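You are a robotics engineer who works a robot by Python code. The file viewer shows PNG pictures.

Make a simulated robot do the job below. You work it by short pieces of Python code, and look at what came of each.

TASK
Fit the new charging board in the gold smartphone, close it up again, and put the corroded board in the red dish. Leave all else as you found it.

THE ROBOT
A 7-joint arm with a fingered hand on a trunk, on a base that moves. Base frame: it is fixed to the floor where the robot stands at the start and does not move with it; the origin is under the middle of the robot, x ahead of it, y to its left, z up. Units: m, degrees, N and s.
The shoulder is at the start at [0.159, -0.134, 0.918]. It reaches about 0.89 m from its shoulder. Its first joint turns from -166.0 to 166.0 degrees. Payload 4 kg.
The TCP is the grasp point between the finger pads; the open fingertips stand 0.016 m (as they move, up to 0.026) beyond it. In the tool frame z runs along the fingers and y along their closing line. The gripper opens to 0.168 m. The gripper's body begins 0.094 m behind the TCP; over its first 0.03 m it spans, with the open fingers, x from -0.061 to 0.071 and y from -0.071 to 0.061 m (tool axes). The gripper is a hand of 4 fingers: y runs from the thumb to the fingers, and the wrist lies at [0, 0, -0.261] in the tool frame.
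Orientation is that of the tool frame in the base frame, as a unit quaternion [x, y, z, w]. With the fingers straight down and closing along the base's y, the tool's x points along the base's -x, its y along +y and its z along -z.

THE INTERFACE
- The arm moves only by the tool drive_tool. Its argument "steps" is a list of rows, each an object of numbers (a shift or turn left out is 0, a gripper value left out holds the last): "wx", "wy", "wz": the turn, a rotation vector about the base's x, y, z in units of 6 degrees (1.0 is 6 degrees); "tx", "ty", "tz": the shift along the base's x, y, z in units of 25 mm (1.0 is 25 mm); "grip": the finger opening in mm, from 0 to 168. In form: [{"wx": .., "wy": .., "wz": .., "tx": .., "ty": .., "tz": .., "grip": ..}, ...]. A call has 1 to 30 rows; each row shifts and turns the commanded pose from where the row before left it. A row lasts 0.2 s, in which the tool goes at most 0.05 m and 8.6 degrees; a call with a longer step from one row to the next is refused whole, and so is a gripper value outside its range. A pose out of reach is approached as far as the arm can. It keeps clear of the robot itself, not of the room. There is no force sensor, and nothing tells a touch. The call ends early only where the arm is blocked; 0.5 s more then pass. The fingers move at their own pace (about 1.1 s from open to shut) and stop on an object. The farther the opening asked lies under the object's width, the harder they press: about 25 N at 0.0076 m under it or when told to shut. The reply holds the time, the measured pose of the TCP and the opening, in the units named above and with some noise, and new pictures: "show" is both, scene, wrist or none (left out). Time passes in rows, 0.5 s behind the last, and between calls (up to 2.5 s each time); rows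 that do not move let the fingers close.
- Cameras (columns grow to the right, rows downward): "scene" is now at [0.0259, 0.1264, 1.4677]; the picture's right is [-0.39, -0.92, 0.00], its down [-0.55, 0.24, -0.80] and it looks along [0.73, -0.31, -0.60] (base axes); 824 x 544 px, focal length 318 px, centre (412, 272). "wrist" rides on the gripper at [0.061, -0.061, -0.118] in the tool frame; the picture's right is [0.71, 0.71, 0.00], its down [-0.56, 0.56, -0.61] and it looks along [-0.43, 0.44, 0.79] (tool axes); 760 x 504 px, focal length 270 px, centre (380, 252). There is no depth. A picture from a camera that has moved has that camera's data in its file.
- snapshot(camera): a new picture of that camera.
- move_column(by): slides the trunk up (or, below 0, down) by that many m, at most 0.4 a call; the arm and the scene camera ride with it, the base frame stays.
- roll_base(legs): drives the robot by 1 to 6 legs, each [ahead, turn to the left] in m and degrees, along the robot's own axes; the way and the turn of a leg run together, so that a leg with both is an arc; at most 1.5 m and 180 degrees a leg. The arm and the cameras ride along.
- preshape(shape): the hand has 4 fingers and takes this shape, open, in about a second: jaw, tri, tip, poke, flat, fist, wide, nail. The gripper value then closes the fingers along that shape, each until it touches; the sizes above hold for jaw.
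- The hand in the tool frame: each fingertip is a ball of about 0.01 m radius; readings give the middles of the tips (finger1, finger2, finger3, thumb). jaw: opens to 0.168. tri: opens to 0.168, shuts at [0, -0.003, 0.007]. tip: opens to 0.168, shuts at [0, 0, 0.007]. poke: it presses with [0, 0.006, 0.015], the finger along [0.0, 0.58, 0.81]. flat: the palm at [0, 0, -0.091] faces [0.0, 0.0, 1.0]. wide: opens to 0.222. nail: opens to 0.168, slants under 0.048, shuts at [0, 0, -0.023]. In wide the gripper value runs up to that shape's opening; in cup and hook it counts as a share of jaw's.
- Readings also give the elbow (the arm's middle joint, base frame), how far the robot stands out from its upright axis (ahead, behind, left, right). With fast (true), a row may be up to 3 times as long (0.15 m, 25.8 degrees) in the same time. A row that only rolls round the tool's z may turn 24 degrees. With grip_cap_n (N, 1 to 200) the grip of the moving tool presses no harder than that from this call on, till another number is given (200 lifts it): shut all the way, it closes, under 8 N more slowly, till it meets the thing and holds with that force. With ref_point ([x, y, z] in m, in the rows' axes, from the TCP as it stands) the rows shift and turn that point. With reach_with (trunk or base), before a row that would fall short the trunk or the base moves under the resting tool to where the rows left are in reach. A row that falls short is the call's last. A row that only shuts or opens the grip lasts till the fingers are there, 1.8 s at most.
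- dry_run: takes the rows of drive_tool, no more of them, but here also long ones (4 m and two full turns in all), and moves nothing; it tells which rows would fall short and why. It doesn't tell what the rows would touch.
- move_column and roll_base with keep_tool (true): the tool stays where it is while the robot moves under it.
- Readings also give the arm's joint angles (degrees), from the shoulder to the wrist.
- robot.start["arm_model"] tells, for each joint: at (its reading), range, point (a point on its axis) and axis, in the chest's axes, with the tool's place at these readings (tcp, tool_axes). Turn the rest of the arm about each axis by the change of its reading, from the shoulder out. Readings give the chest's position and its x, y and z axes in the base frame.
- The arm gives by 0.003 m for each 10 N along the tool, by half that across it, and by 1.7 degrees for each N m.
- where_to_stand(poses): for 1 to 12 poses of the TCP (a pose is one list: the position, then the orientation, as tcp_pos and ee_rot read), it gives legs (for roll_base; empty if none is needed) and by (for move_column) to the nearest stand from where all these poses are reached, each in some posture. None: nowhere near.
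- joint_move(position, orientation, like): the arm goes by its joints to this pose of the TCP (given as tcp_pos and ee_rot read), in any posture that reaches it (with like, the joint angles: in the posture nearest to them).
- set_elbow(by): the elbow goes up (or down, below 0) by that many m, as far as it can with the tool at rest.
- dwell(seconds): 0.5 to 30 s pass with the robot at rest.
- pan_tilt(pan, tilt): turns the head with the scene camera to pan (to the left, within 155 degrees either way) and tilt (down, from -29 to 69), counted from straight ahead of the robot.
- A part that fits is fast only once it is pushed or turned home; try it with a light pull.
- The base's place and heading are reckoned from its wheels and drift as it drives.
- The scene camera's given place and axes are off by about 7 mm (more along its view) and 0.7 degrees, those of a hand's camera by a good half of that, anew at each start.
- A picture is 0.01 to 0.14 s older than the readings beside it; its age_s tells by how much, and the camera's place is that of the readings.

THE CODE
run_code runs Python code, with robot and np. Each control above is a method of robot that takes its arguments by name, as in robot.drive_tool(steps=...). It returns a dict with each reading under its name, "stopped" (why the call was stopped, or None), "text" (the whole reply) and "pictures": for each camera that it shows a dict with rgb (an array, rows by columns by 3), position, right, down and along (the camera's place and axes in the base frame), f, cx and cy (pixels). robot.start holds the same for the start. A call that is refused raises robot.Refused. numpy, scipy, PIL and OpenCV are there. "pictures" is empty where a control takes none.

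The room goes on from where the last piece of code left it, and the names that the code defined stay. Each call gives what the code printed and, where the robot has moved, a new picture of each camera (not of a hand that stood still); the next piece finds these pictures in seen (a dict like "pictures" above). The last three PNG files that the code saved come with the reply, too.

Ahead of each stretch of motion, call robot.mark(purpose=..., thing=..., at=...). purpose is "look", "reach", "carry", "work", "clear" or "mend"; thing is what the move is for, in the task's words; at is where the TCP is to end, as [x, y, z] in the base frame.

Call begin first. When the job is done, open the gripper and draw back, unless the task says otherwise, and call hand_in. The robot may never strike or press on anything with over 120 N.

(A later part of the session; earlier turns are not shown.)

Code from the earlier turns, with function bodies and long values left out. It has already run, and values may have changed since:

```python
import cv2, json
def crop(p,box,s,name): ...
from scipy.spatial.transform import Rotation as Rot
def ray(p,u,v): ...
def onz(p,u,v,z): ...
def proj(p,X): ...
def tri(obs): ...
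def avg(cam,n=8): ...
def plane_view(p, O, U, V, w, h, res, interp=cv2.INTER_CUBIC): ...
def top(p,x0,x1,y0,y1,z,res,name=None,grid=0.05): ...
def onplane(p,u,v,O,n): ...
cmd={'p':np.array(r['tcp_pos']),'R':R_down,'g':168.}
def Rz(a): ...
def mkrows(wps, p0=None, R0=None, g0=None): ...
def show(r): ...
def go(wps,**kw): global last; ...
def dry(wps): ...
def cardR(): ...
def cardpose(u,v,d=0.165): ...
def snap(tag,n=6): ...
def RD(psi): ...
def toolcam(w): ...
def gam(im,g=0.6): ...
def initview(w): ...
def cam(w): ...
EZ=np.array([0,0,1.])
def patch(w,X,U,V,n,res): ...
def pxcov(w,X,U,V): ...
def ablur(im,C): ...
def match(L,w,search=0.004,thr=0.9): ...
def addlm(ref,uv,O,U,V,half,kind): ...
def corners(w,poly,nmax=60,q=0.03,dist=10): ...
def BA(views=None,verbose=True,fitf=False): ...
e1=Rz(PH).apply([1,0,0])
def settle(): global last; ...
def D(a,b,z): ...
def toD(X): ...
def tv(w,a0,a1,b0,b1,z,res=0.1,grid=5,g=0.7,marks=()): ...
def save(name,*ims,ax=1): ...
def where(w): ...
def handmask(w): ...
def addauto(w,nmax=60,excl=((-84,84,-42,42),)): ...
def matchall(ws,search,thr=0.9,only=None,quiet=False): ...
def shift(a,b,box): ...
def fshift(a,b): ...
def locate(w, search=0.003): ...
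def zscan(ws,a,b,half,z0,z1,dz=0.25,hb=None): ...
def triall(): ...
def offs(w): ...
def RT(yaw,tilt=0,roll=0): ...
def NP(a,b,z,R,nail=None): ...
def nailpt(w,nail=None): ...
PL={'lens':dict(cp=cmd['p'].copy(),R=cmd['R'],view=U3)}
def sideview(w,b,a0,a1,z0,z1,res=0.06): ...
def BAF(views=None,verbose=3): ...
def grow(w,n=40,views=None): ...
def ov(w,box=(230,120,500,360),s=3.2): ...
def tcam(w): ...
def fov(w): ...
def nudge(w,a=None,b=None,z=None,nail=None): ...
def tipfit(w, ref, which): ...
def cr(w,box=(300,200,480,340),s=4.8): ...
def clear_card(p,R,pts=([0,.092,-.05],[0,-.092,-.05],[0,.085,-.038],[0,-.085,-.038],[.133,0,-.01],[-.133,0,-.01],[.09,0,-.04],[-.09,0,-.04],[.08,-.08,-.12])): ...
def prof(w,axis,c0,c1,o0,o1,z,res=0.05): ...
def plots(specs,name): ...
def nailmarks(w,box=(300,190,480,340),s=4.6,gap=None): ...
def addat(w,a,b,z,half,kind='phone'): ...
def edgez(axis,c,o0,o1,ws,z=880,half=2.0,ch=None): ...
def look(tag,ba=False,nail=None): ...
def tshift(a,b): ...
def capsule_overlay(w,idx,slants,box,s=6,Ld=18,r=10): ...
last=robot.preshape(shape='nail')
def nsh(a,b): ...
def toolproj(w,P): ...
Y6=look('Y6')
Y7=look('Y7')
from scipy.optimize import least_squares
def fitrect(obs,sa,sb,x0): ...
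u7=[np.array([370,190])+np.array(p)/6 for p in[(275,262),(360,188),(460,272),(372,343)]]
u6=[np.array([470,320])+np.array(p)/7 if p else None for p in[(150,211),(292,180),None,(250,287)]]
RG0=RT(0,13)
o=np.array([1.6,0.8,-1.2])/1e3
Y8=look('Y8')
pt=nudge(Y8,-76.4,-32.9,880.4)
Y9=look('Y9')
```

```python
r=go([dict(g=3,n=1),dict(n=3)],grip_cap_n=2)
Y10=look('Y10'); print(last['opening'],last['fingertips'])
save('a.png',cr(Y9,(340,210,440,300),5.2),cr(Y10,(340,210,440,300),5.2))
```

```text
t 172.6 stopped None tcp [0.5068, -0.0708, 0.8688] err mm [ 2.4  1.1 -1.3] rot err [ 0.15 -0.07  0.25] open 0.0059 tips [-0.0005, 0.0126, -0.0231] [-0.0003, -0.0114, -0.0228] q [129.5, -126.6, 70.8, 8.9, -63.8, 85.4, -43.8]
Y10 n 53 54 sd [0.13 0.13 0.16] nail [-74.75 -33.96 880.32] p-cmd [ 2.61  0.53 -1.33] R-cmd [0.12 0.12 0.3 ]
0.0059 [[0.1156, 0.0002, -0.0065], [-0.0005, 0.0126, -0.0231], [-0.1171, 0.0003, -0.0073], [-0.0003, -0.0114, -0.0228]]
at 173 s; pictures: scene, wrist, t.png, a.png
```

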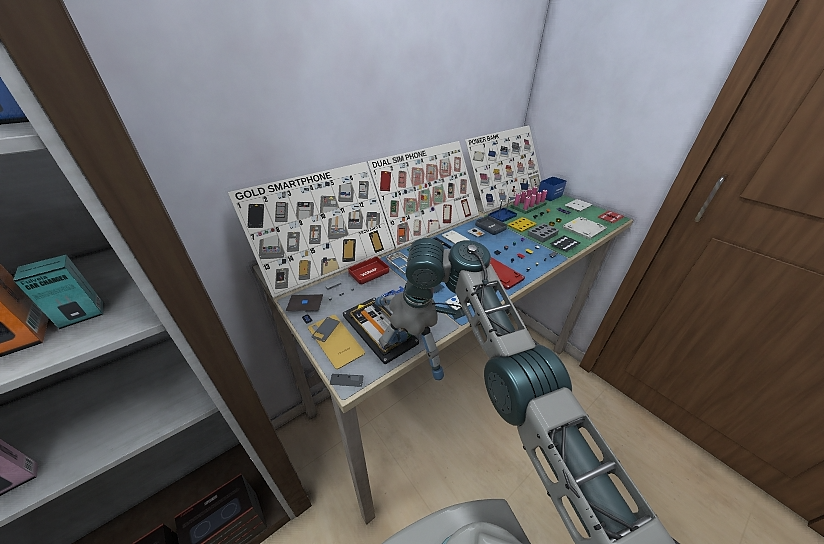

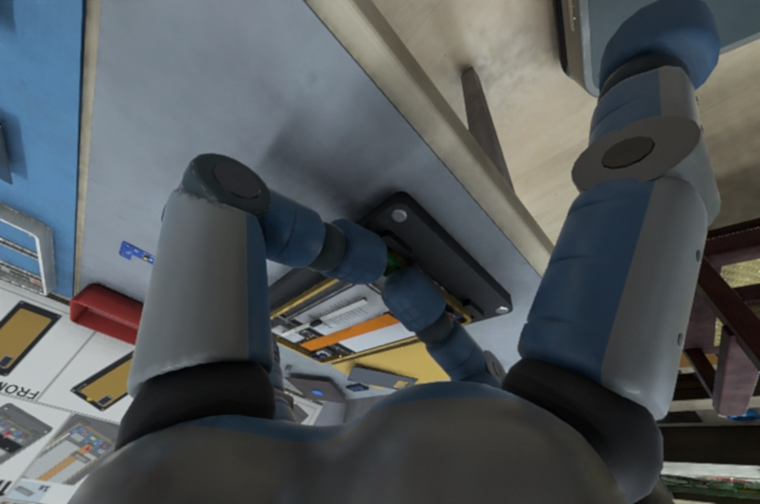

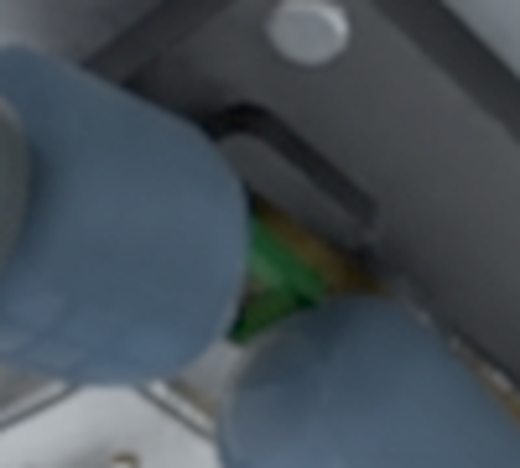

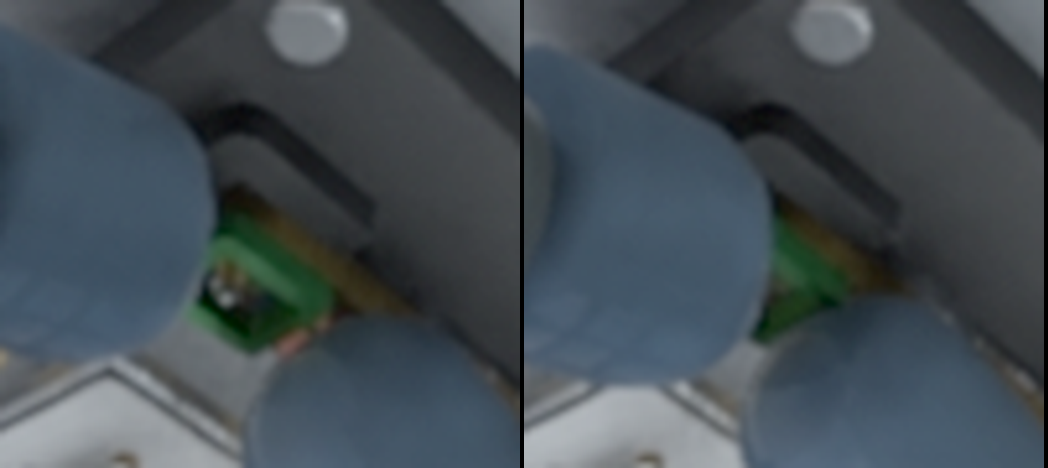

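```python
p0=cmd['p'].copy()
r=go([dict(p=p0+EZ*0.008,step=0.003),dict(n=2)])
Y11=look('Y11'); print(last['opening'],last['fingertips'])
save('a.png',cr(Y10,(340,210,440,300),5.2),cr(Y11,(340,210,440,300),5.2))
```

```text
t 173.7 stopped None tcp [0.507, -0.0708, 0.8762] err mm [ 2.6  1.1 -1.9] rot err [ 0.15 -0.07  0.25] open 0.0057 tips [-0.0005, 0.0126, -0.0231] [0.0001, -0.0124, -0.0242] q [129.2, -126.3, 69.2, 10.5, -63.9, 85.4, -43.7]
Y11 n 48 52 sd [0.2  0.17 0.19] nail [-75.63 -33.63 887.34] p-cmd [ 1.67  0.62 -2.31] R-cmd [0.1  0.14 0.26]
0.0057 [[0.1156, 0.0002, -0.0065], [-0.0005, 0.0126, -0.0231], [-0.1159, 0.0004, -0.0061], [0.0001, -0.0124, -0.0242]]
at 174 s; pictures: scene, wrist, t.png, a.png
```

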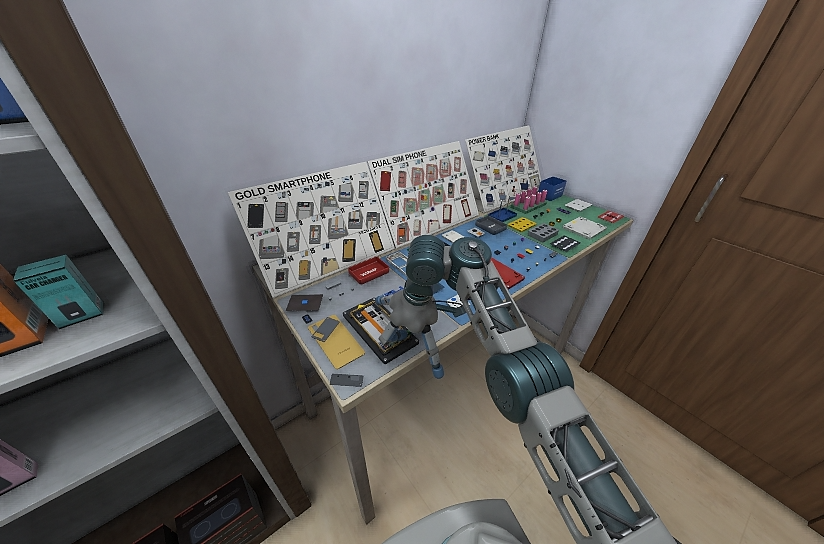

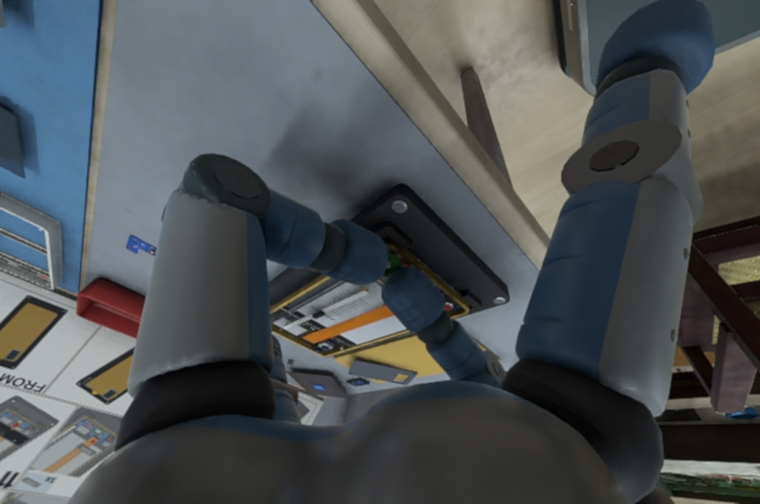

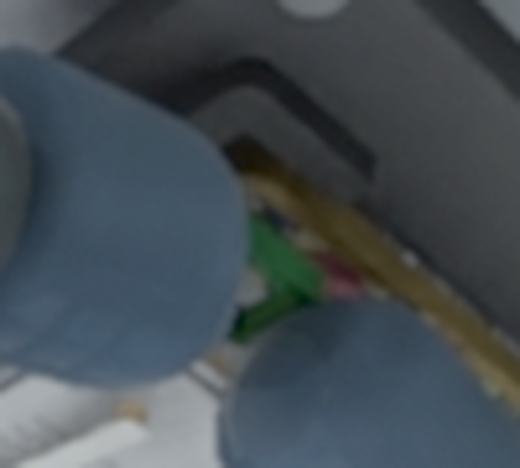

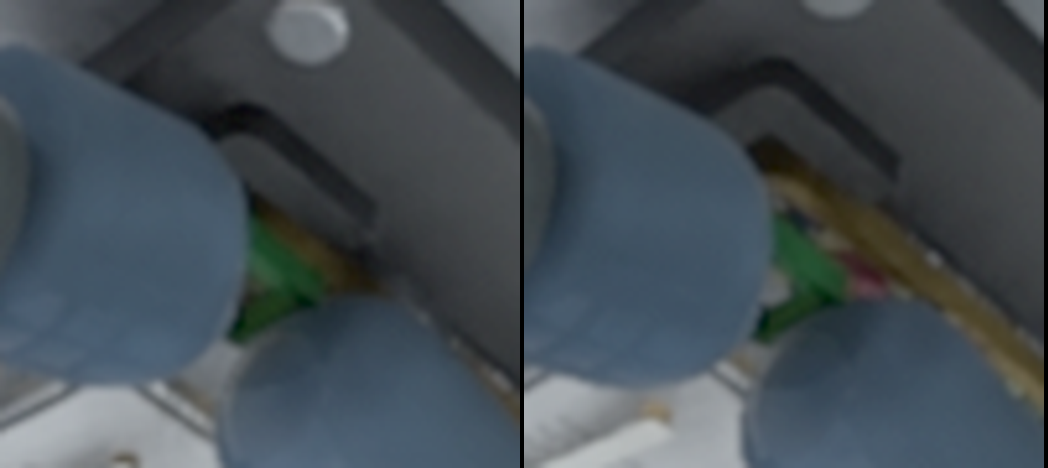

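```python
PL['gasket'].update(grip2=Y10,lift2=Y11,R=RG0)
o=np.array([2.1,1.3,-0.6])/1e3
pt=NP(-60,-106,862.4,RG0)-o
robot.mark(purpose='carry',thing='green USB gasket',at=list(pt))
wps=[dict(p=NP(-72,-50,891,RG0)-o,step=0.012),dict(p=NP(-62,-100,885,RG0)-o,step=0.02),dict(p=NP(-60,-106,870,RG0)-o,step=0.009),dict(p=pt,step=0.004)]
r=go(wps)
Y12=look('Y12'); print(last['opening'],last['fingertips']); print(nsh(Y11,Y12))
save('a.png',cr(Y11,(340,210,440,300),5.2),cr(Y12,(340,210,440,300),5.2))
```

```text
t 176.0 stopped None tcp [0.5401, -0.1369, 0.8508] err mm [ 2.5  1.7 -0.7] rot err [ 0.13 -0.07  0.36] open 0.0059 tips [-0.0005, 0.0126, -0.0231] [0.0006, -0.0118, -0.023] q [119.5, -111.1, 73.7, 7.3, -61.2, 84.0, -51.8]
Y12 n 13 50 sd [0.14 0.15 0.11] nail [ -60.13 -106.54  862.13] p-cmd [ 2.1   0.78 -0.87] R-cmd [0.11 0.05 0.3 ]
0.0059 [[0.1156, 0.0002, -0.0065], [-0.0005, 0.0126, -0.0231], [-0.1159, 0.0004, -0.0061], [0.0006, -0.0118, -0.023]]
((array([-0.33,  0.11]), 0.96), (array([-0.74,  0.8 ]), 0.84))
at 176 s; pictures: scene, wrist, t.png, a.png
```

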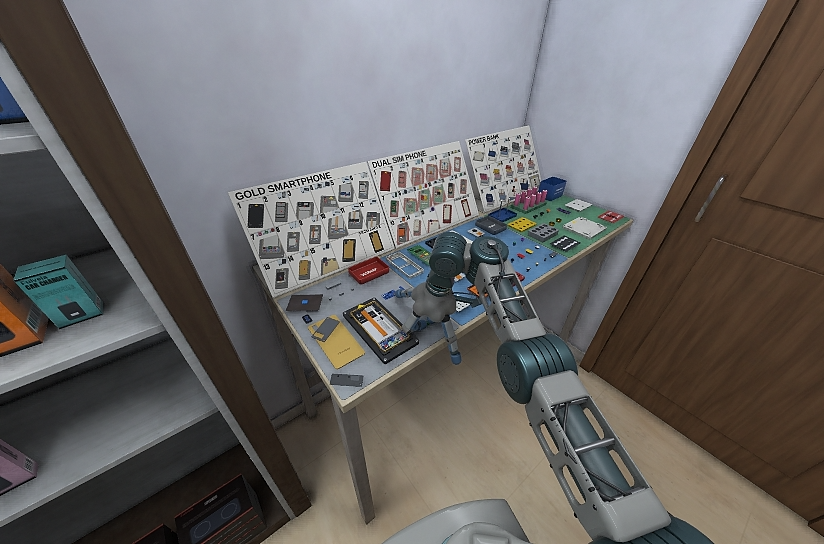

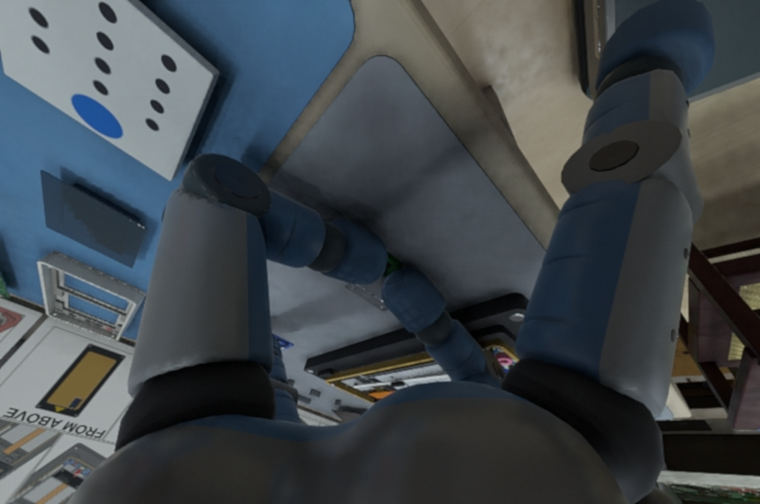

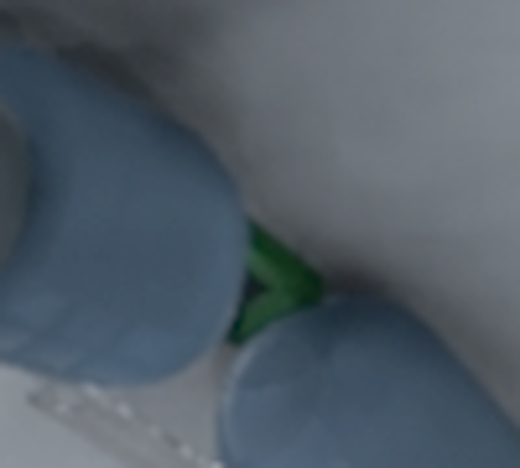

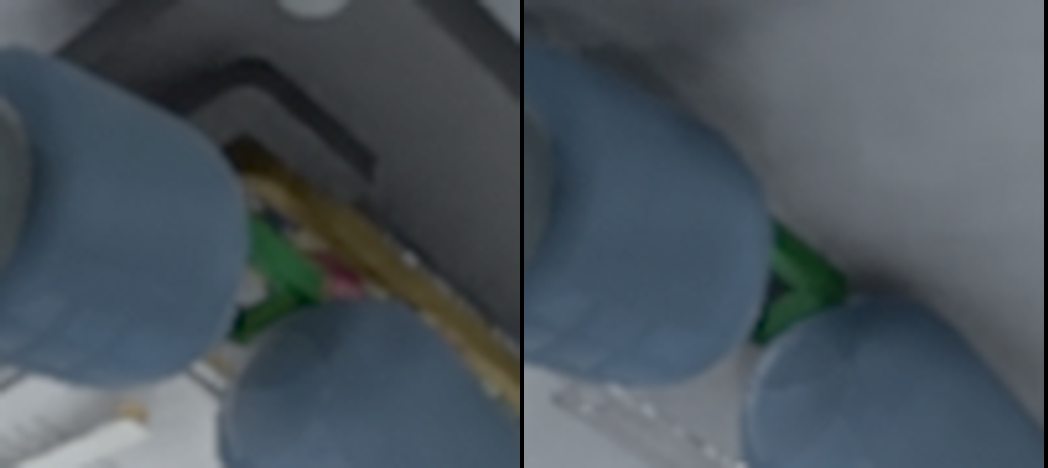

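```python
PL['gasket'].update(cp=cmd['p'].copy(),view=Y12)
robot.mark(purpose='clear',thing='green USB gasket',at=list(cmd['p']+EZ*0.03))
r=go([dict(g=11,n=1),dict(n=1),dict(p=cmd['p']+EZ*0.008,n=1),dict(p=cmd['p']+EZ*0.03,step=0.012)])
Y13=look('Y13'); PL['gasket']['after']=Y13
RM=RT(0,13,-8)
o=np.array([2.0,0.3,-0.9])/1e3
pt=NP(-69,24.5,886,RM)-o
robot.mark(purpose='reach',thing='vibration motor',at=list(NP(-69,24.5,877.3,RM)))
wps=[dict(p=NP(-66,-40,900,RG0)-o,g=6,step=0.03),dict(p=NP(-69,22,894,RM)-o,R=RM,step=0.025),dict(p=pt,step=0.005)]
dry(wps)
r=go(wps)
M0=look('M0'); print(last['opening'],last['fingertips'])
save('a.png',nailmarks(M0,(340,200,440,300),7))
save('b.png',tv(Y13,-75,-45,-122,-92,865.2,res=0.06))
```

```text
t 177.9 stopped None tcp [0.5401, -0.1377, 0.8801] err mm [ 2.5  0.9 -1.4] rot err [ 0.25 -0.06  0.38] open 0.0109 tips [0.0003, 0.0155, -0.024] [-0.0004, -0.0142, -0.0235] q [117.1, -108.9, 67.3, 13.7, -61.2, 84.0, -51.7]
Y13 n 42 72 sd [0.11 0.11 0.12] nail [ -60.78 -107.65  891.47] p-cmd [ 1.75 -0.45 -1.53] R-cmd [0.12 0.06 0.28]
every row is in reach
fingertips at the last pose, as now bent (base frame): [[0.379, -0.044, 0.858], [0.489, -0.001, 0.899], [0.611, 0.018, 0.913], [0.497, -0.029, 0.895]]
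t 179.9 stopped None tcp [0.4985, -0.0099, 0.8737] err mm [ 3.3  2.2 -1.8] rot err [-0.14 -0.13  0.03] open 0.0061 tips [-0.0002, 0.0117, -0.0223] [0.0006, -0.013, -0.0242] q [128.6, -129.0, 65.9, 18.9, -63.5, 77.9, -41.3]
M0 n 31 45 sd [0.12 0.08 0.16] nail [-68.2   25.86 884.61] p-cmd [ 2.42  1.79 -2.29] R-cmd [-0.11  0.02 -0.1 ]
0.0061 [[0.1242, -0.0005, -0.0122], [-0.0002, 0.0117, -0.0223], [-0.1235, -0.0004, -0.0135], [0.0006, -0.013, -0.0242]]
at 180 s; pictures: scene, wrist, t.png, a.png, b.png
```

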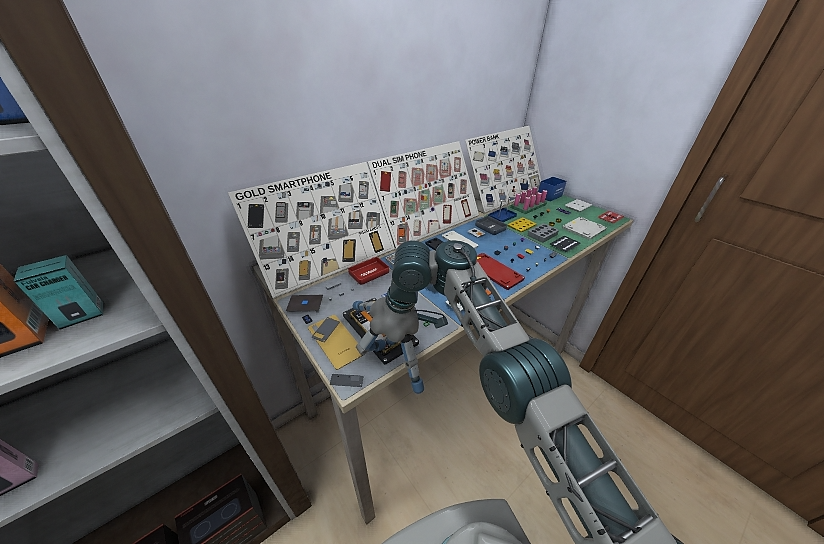

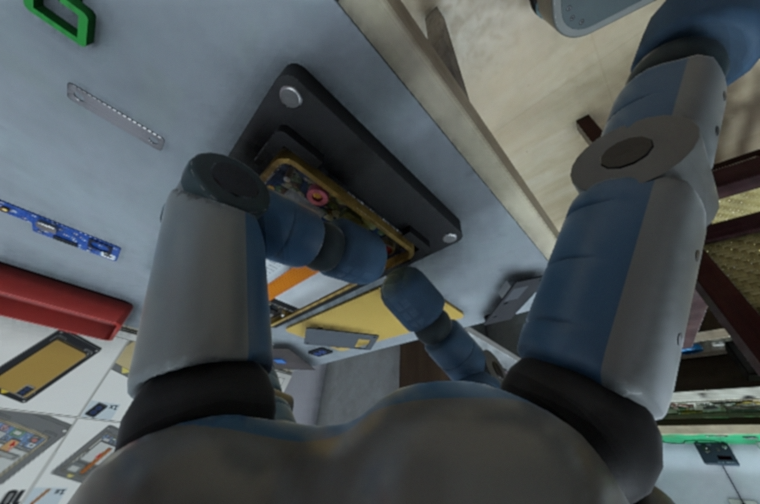

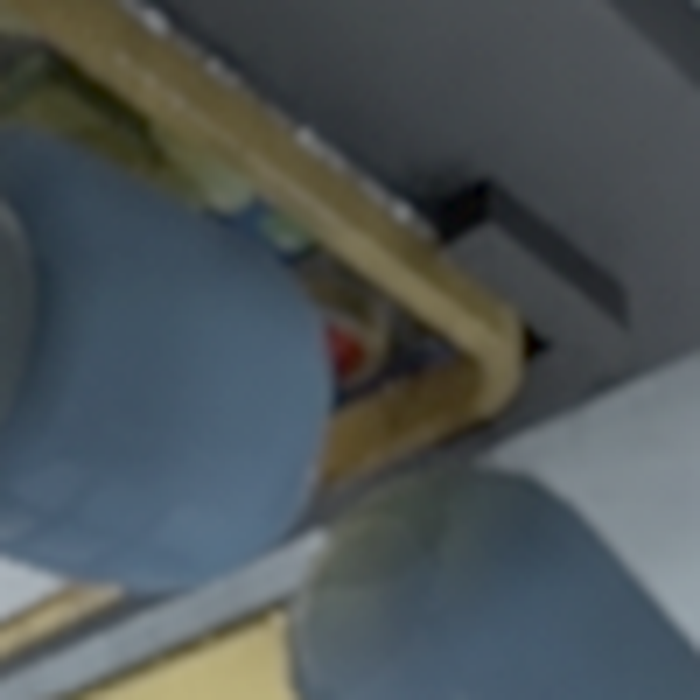

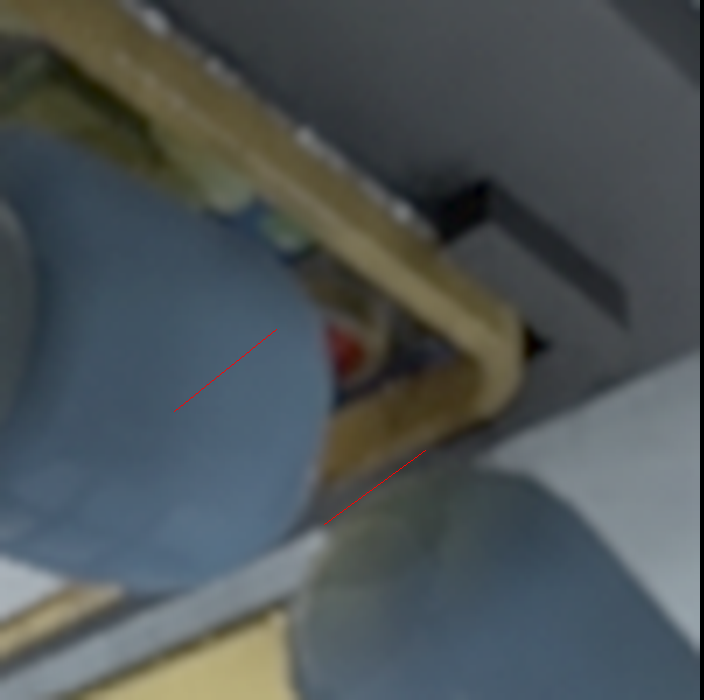

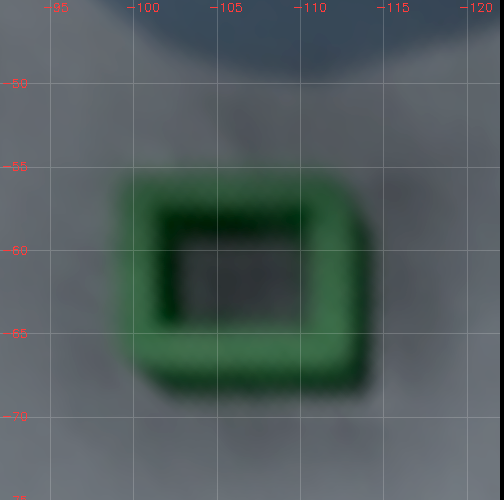

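```python
pt=nudge(M0,-69.4,24.9,876.3)
r=go([dict(p=pt+EZ*0.004,step=0.005),dict(p=pt,step=0.002)])
M1=look('M1'); print(last['opening'],last['fingertips']); print(nsh(M0,M1))
save('a.png',nailmarks(M1,(340,200,440,300),7))
```

```text
t 180.9 stopped None tcp [0.4974, -0.0112, 0.8648] err mm [ 3.1  2.2 -2.4] rot err [-0.14 -0.13  0.03] open 0.006 tips [0.0003, 0.0123, -0.0237] [0.0006, -0.013, -0.0242] q [130.2, -130.1, 67.6, 17.3, -63.9, 77.8, -41.3]
M1 n 29 44 sd [0.15 0.1  0.16] nail [-70.05  24.81 877.1 ] p-cmd [ 1.83  1.55 -1.49] R-cmd [-0.1  -0.03 -0.1 ]
0.006 [[0.1242, -0.0005, -0.0122], [0.0003, 0.0123, -0.0237], [-0.1235, -0.0004, -0.0135], [0.0006, -0.013, -0.0242]]
((array([0.16, 0.54]), 0.98), (array([-0.14, -0.08]), 0.9))
at 181 s; pictures: scene, wrist, t.png, a.png
```

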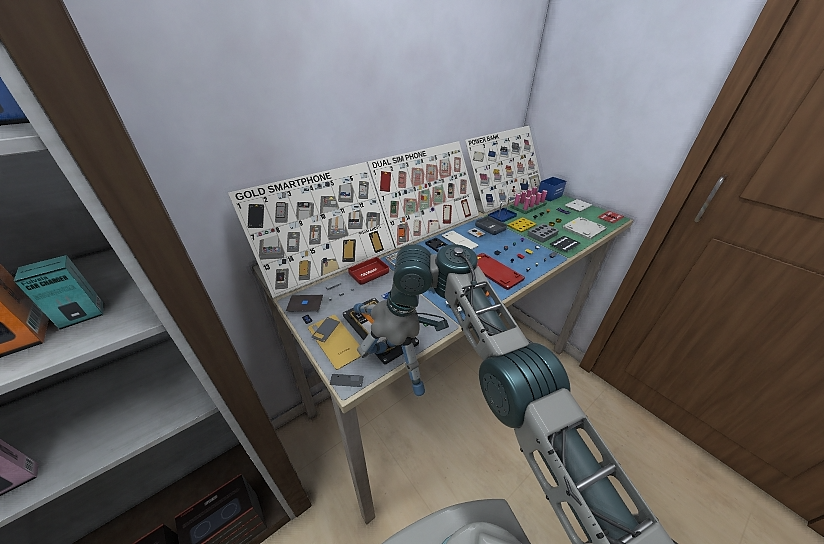

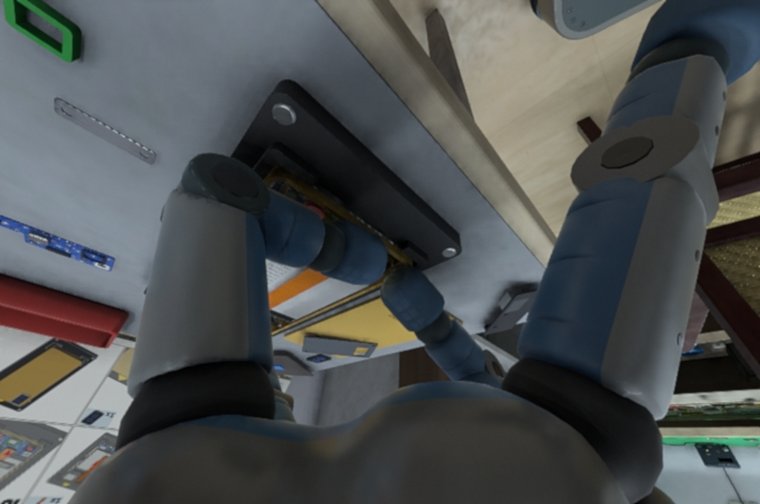

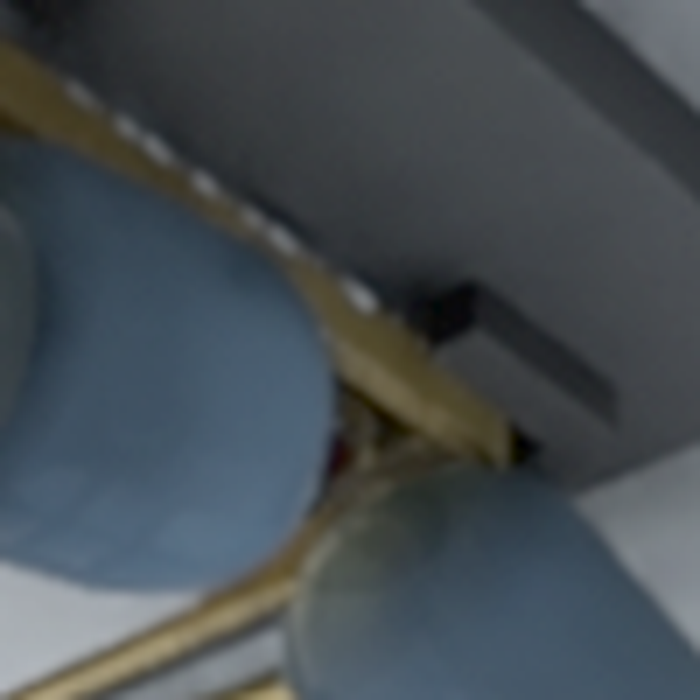

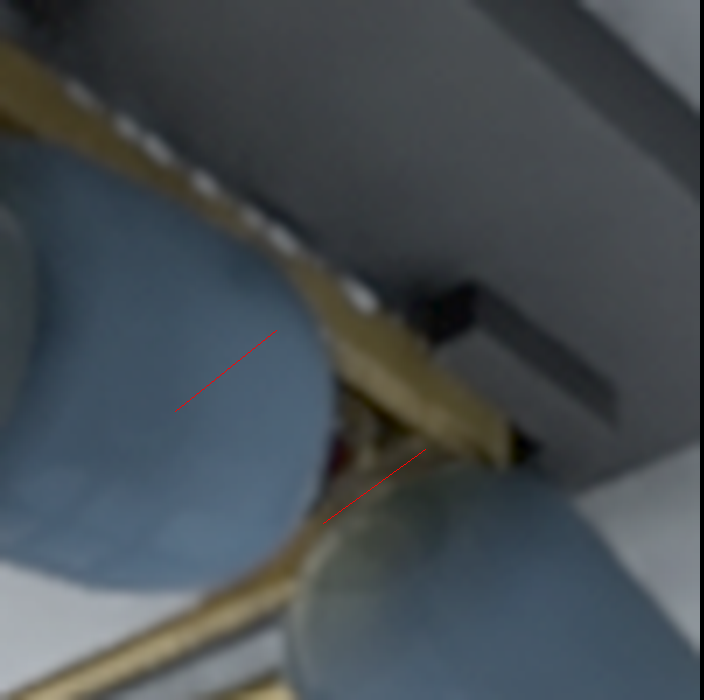

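```python
r=go([dict(p=cmd['p']-EZ*0.0008+e1*0.0003,n=1),dict(n=1)])
M2=look('M2'); print(nsh(M0,M2))
r=go([dict(g=0,n=1),dict(n=2)],grip_cap_n=2)
M3=look('M3'); print(last['opening'],last['fingertips'])
save('a.png',cr(M2,(340,210,440,300),5.2),cr(M3,(340,210,440,300),5.2))
```

```text
t 181.5 stopped None tcp [0.4974, -0.0114, 0.8668] err mm [2.8 1.9 0.4] rot err [-0.14 -0.01 -0.07] open 0.0061 tips [0.0003, 0.0123, -0.0237] [0.0006, -0.013, -0.0242] q [130.0, -129.8, 67.6, 17.2, -63.8, 77.8, -41.5]
M2 n 29 44 sd [0.13 0.09 0.15] nail [-69.14  24.28 876.7 ] p-cmd [ 2.55  1.19 -1.09] R-cmd [-0.09 -0.02 -0.12]
((array([0.22, 0.62]), 0.98), (array([-0.26,  0.43]), 0.92))
t 182.9 stopped None tcp [0.4976, -0.0117, 0.8649] err mm [ 3.   1.6 -1.5] rot err [-0.24 -0.01 -0.2 ] open 0.0019 tips [-0.0001, 0.0105, -0.0233] [0.0002, -0.0101, -0.023] q [129.9, -129.8, 67.6, 17.2, -63.8, 77.8, -41.5]
M3 n 33 45 sd [0.11 0.08 0.13] nail [-69.12  23.73 876.77] p-cmd [ 2.72  0.65 -1.02] R-cmd [-0.16 -0.02 -0.15]
0.0019 [[0.1194, 0.0, -0.0077], [-0.0001, 0.0105, -0.0233], [-0.1201, 0.0002, -0.0088], [0.0002, -0.0101, -0.023]]
at 183 s; pictures: scene, wrist, t.png, a.png
```

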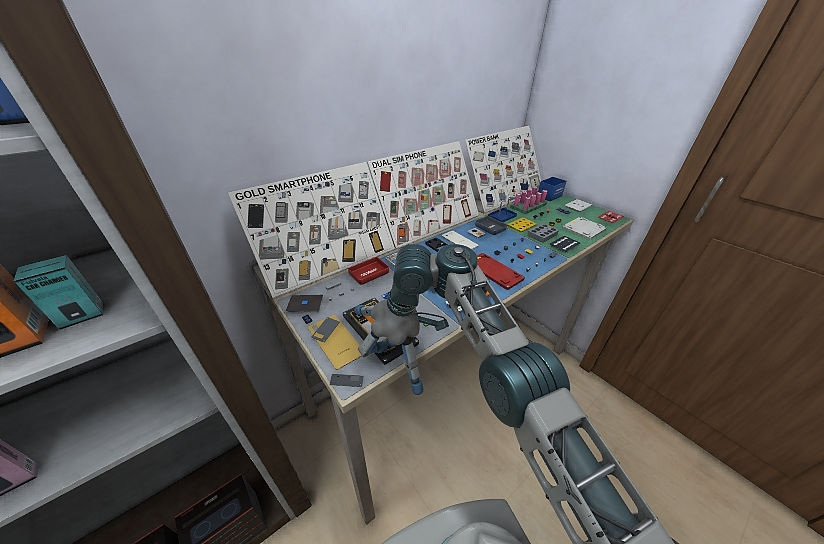

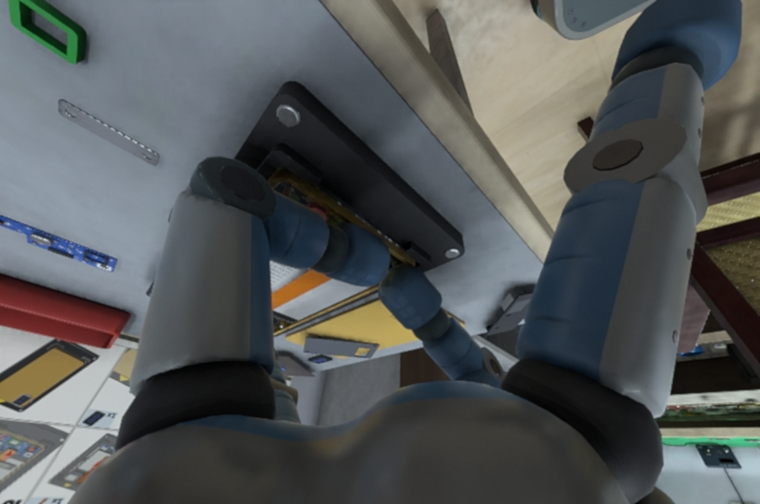

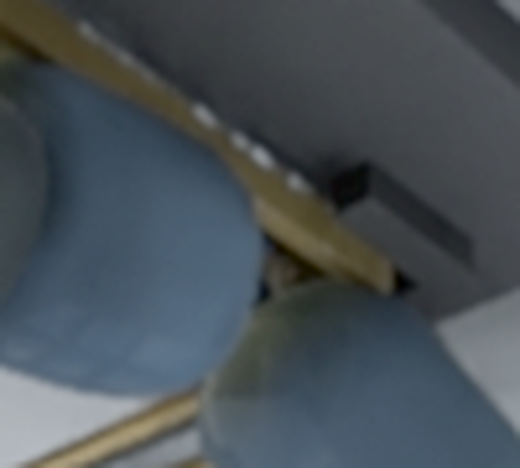

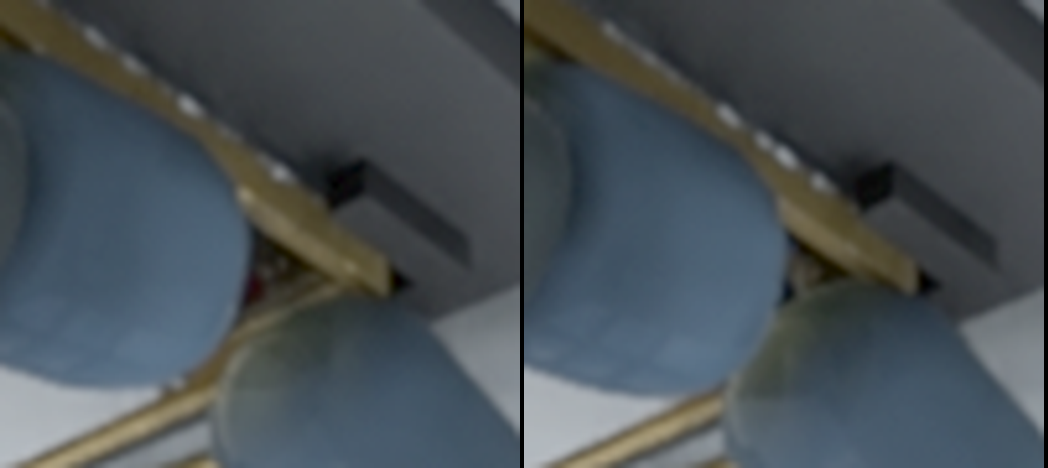

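```python
p0=cmd['p'].copy()
robot.mark(purpose='work',thing='vibration motor',at=list(p0+EZ*0.007))
r=go([dict(p=p0+EZ*0.007,step=0.0015)])
M4=look('M4'); print(last['opening'],last['fingertips'])
save('a.png',cr(M3,(355,225,425,295),7.4),cr(M4,(355,225,425,295),7.4))
```

```text
t 184.3 stopped None tcp [0.4976, -0.013, 0.8716] err mm [ 3.   0.3 -1.8] rot err [-0.03  0.01 -0.06] open 0.0014 tips [0.0001, 0.0105, -0.0239] [-0.0002, -0.0111, -0.0226] q [129.2, -129.2, 66.4, 18.5, -63.9, 77.8, -41.3]
M4 n 34 48 sd [0.11 0.09 0.14] nail [-69.32  23.85 882.27] p-cmd [ 2.48  0.74 -2.52] R-cmd [-0.02  0.01 -0.12]
0.0014 [[0.1161, -0.0001, -0.0058], [0.0001, 0.0105, -0.0239], [-0.1184, 0.0001, -0.0078], [-0.0002, -0.0111, -0.0226]]
at 184 s; pictures: scene, wrist, t.png, a.png
```

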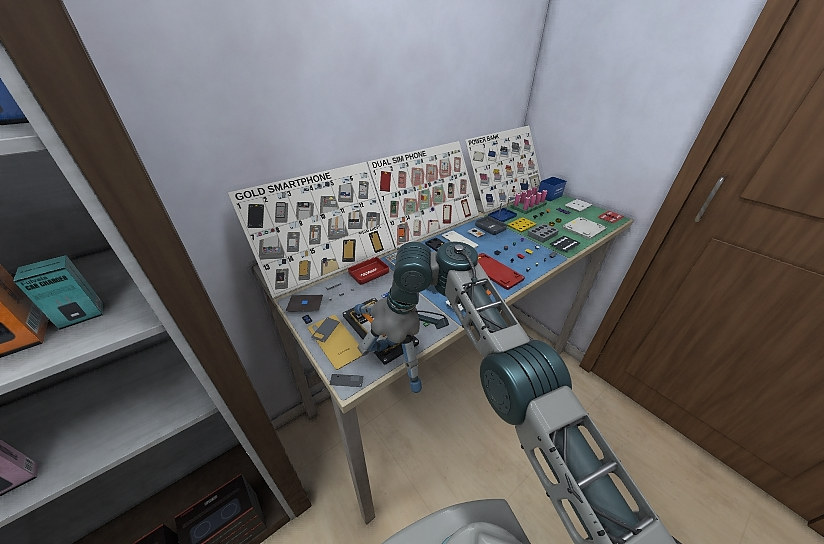

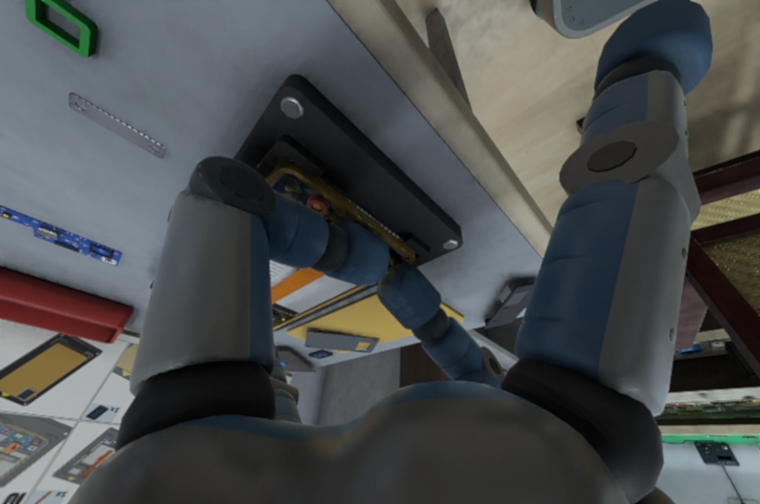

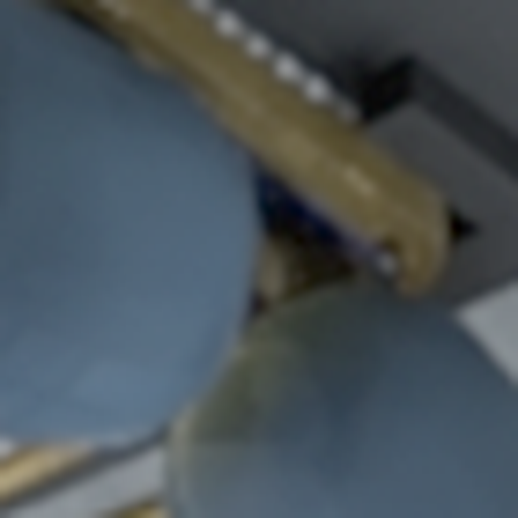

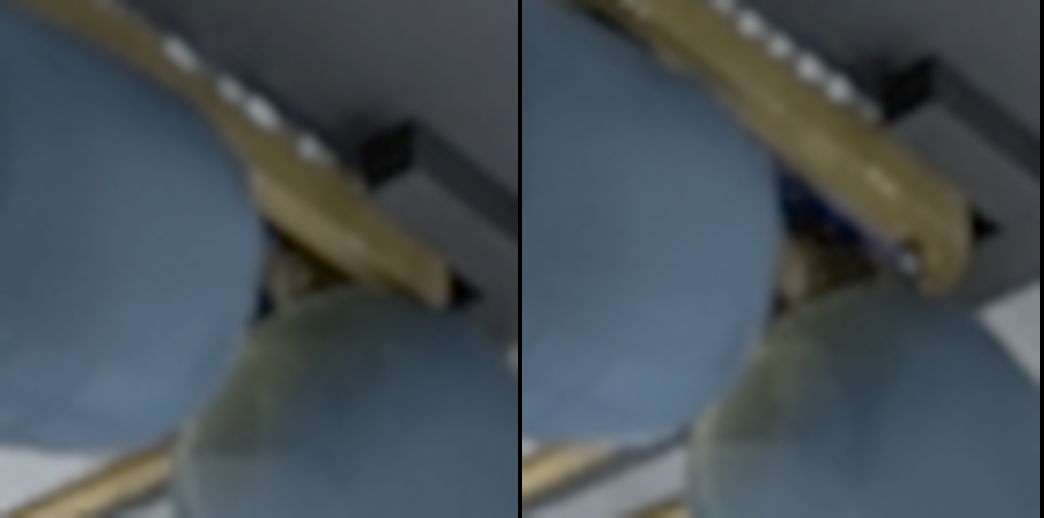

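```python
PL['motor']=dict(grip=M3,lift=M4,orig=M2,R=RM)
o=np.array([2.2,0.9,-1.0])/1e3
pt=NP(-82,-106,862.9,RM)-o
robot.mark(purpose='carry',thing='vibration motor',at=list(pt))
wps=[dict(p=NP(-69,22,893,RM)-o,step=0.006),dict(p=NP(-72,0,896,RM)-o,step=0.015),dict(p=NP(-80,-85,895,RM)-o,step=0.025),dict(p=NP(-82,-104,885,RM)-o,step=0.012),dict(p=NP(-82,-106,870,RM)-o,step=0.008),dict(p=pt,step=0.004)]
dry(wps)
r=go(wps)
M5=look('M5'); print(last['opening'],last['fingertips']); print(nsh(M4,M5))
save('a.png',cr(M4,(355,225,425,295),7.4),cr(M5,(355,225,425,295),7.4))
```

```text
every row is in reach
fingertips at the last pose, as now bent (base frame): [[0.408, -0.171, 0.83], [0.511, -0.136, 0.875], [0.629, -0.112, 0.885], [0.517, -0.155, 0.871]]
t 187.5 stopped None tcp [0.518, -0.1406, 0.8499] err mm [ 2.2  1.6 -2.6] rot err [ 0.09  0.02 -0.05] open 0.0012 tips [0.0001, 0.0087, -0.0245] [0.0003, -0.0088, -0.0246] q [121.9, -108.4, 67.8, 20.5, -66.0, 75.6, -53.0]
M5 n 22 37 sd [0.19 0.22 0.16] nail [ -80.78 -105.7   860.87] p-cmd [ 3.3   1.5  -3.03] R-cmd [ 0.01  0.01 -0.04]
0.0012 [[0.1161, -0.0001, -0.0058], [0.0001, 0.0087, -0.0245], [-0.1184, 0.0001, -0.0078], [0.0003, -0.0088, -0.0246]]
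(None, (array([-2.96,  1.79]), 0.72))
at 187 s; pictures: scene, wrist, t.png, a.png
```

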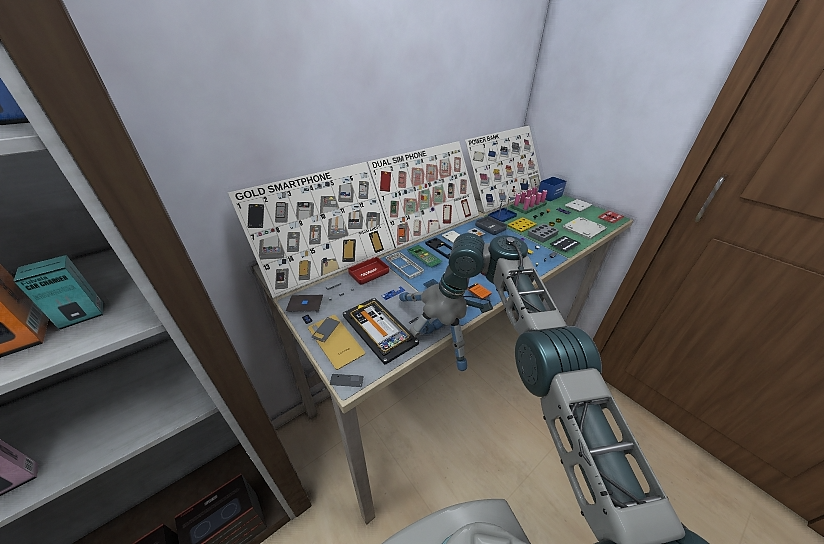

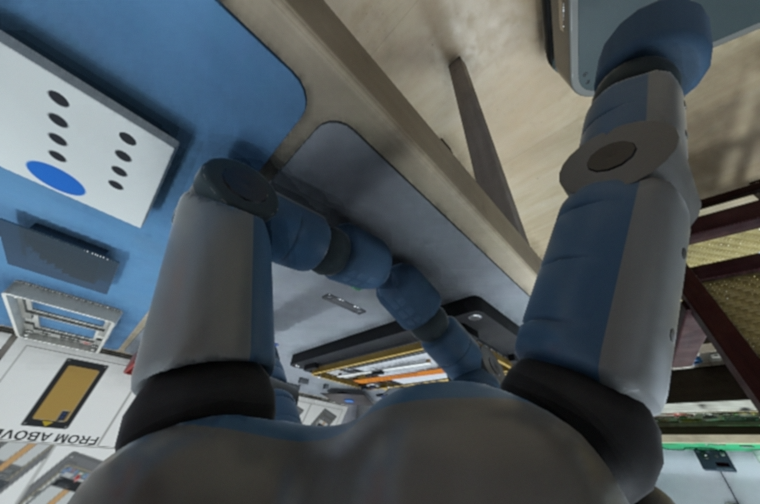

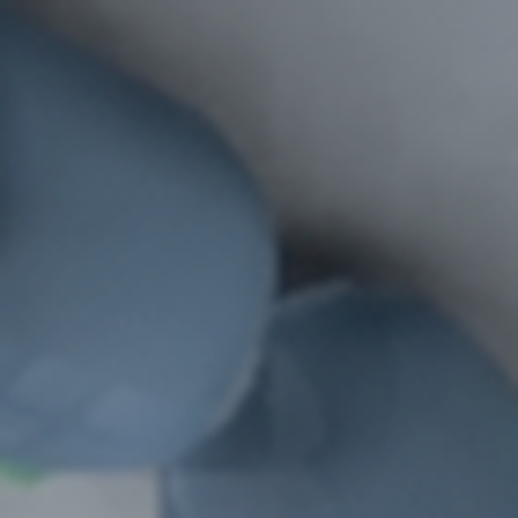

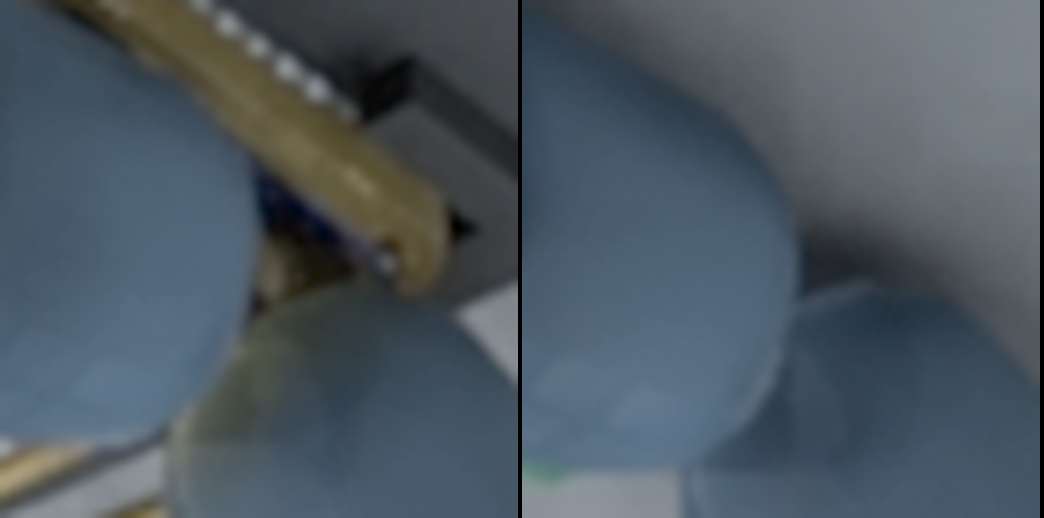

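```python
def savg(n=6):
    ps=[robot.snapshot(camera='scene')['pictures']['scene'] for i in range(n)]
    p=dict(ps[0]); p['rgb']=np.mean([q['rgb'] for q in ps],0).astype(np.uint8); return p
sc=savg()
save('c.png',np.array(crop(sc['rgb'],(335,285,465,395),8,'/tmp/t.png')))
save('a.png',gam(M5['rgb'],0.6))
```

```text
at 187 s; pictures: t.png, c.png, a.png
```

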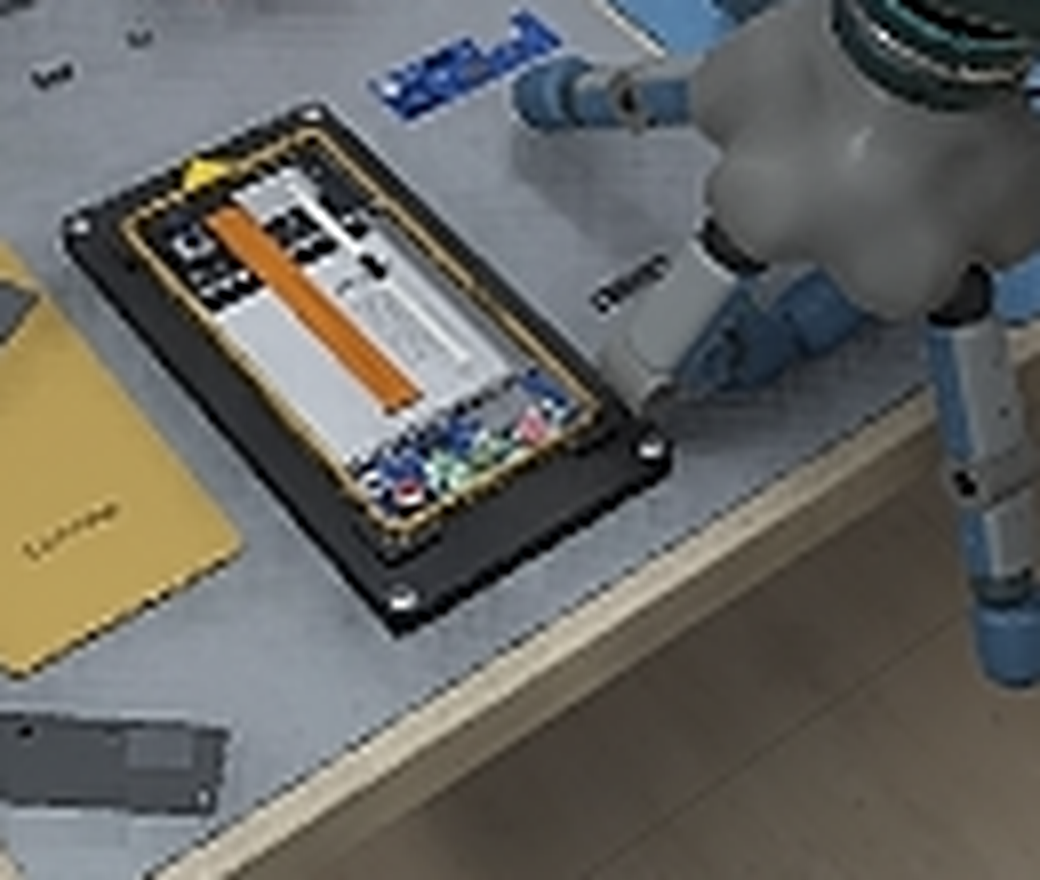

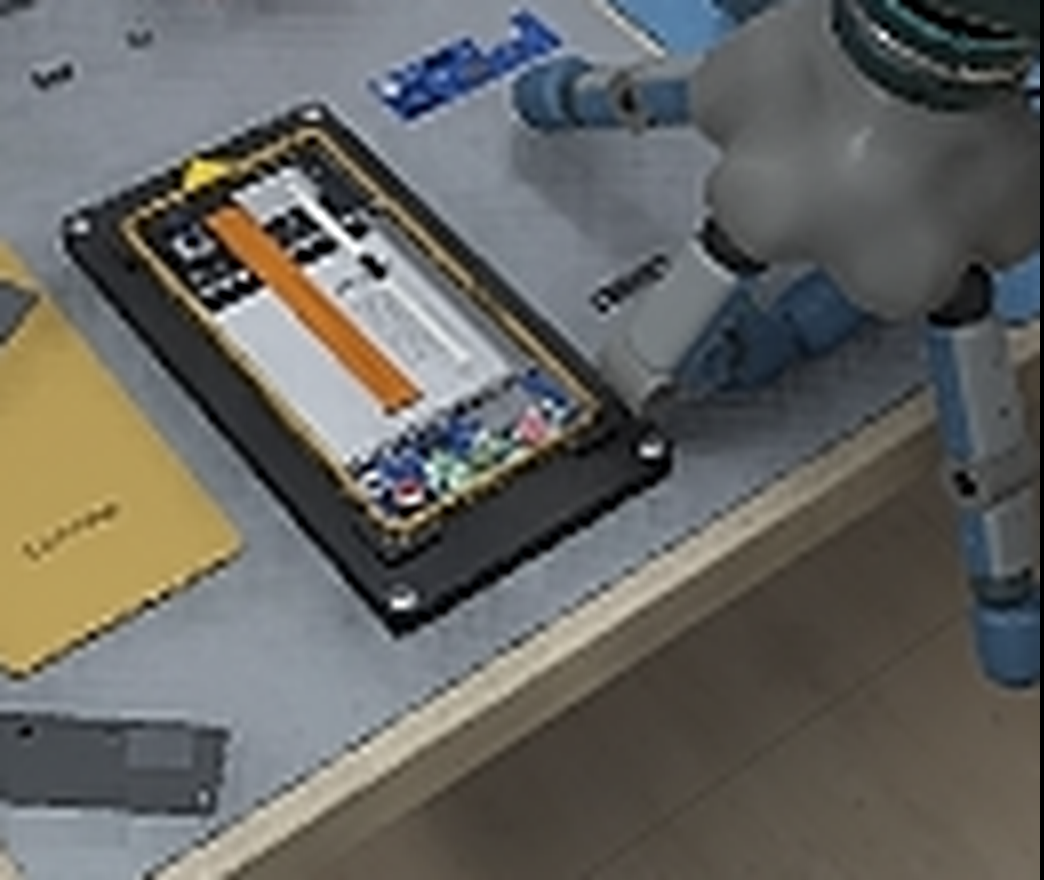

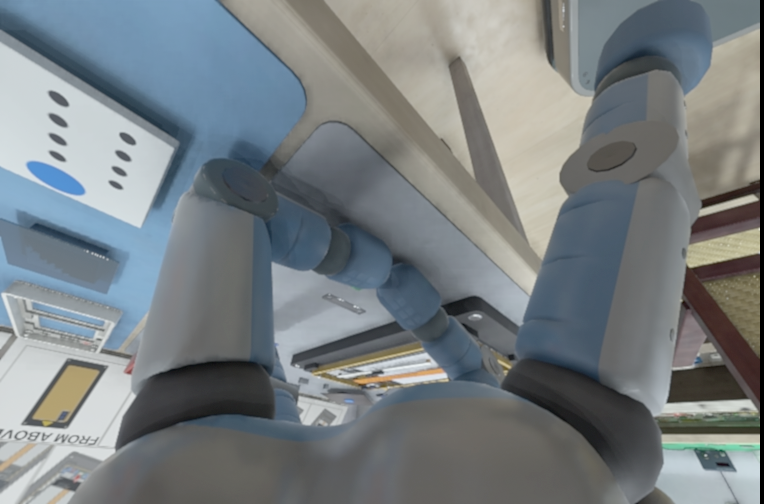

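```python
def circ3(w,c,r,box,s,im,col):
    P=[D(c[0]+r*np.cos(t),c[1]+r*np.sin(t),c[2]) for t in np.linspace(0,2*np.pi,40)]
    uv=((proj(cam(w),P)-box[:2])*s).astype(np.int32); cv2.polylines(im,[uv],True,col,1)
box=(365,235,415,285); s=10; ims=[]
for w in (M0,M2,M3,M4):
    im=np.array(crop(gam(w['rgb'],0.45),box,s,'/tmp/t.png')).copy()
    circ3(w,(-71,24.5,879.4),4.65,box,s,im,(0,255,0)); circ3(w,(-71,24.5,875.6),4.65,box,s,im,(0,120,0))
    if w is M4: circ3(w,(-71.2,24.6,884.9),4.65,box,s,im,(255,0,0))
    ims.append(im)
save('a.png',*ims[:2]); save('b.png',*ims[2:])
```

```text
at 187 s; pictures: t.png, a.png, b.png
```

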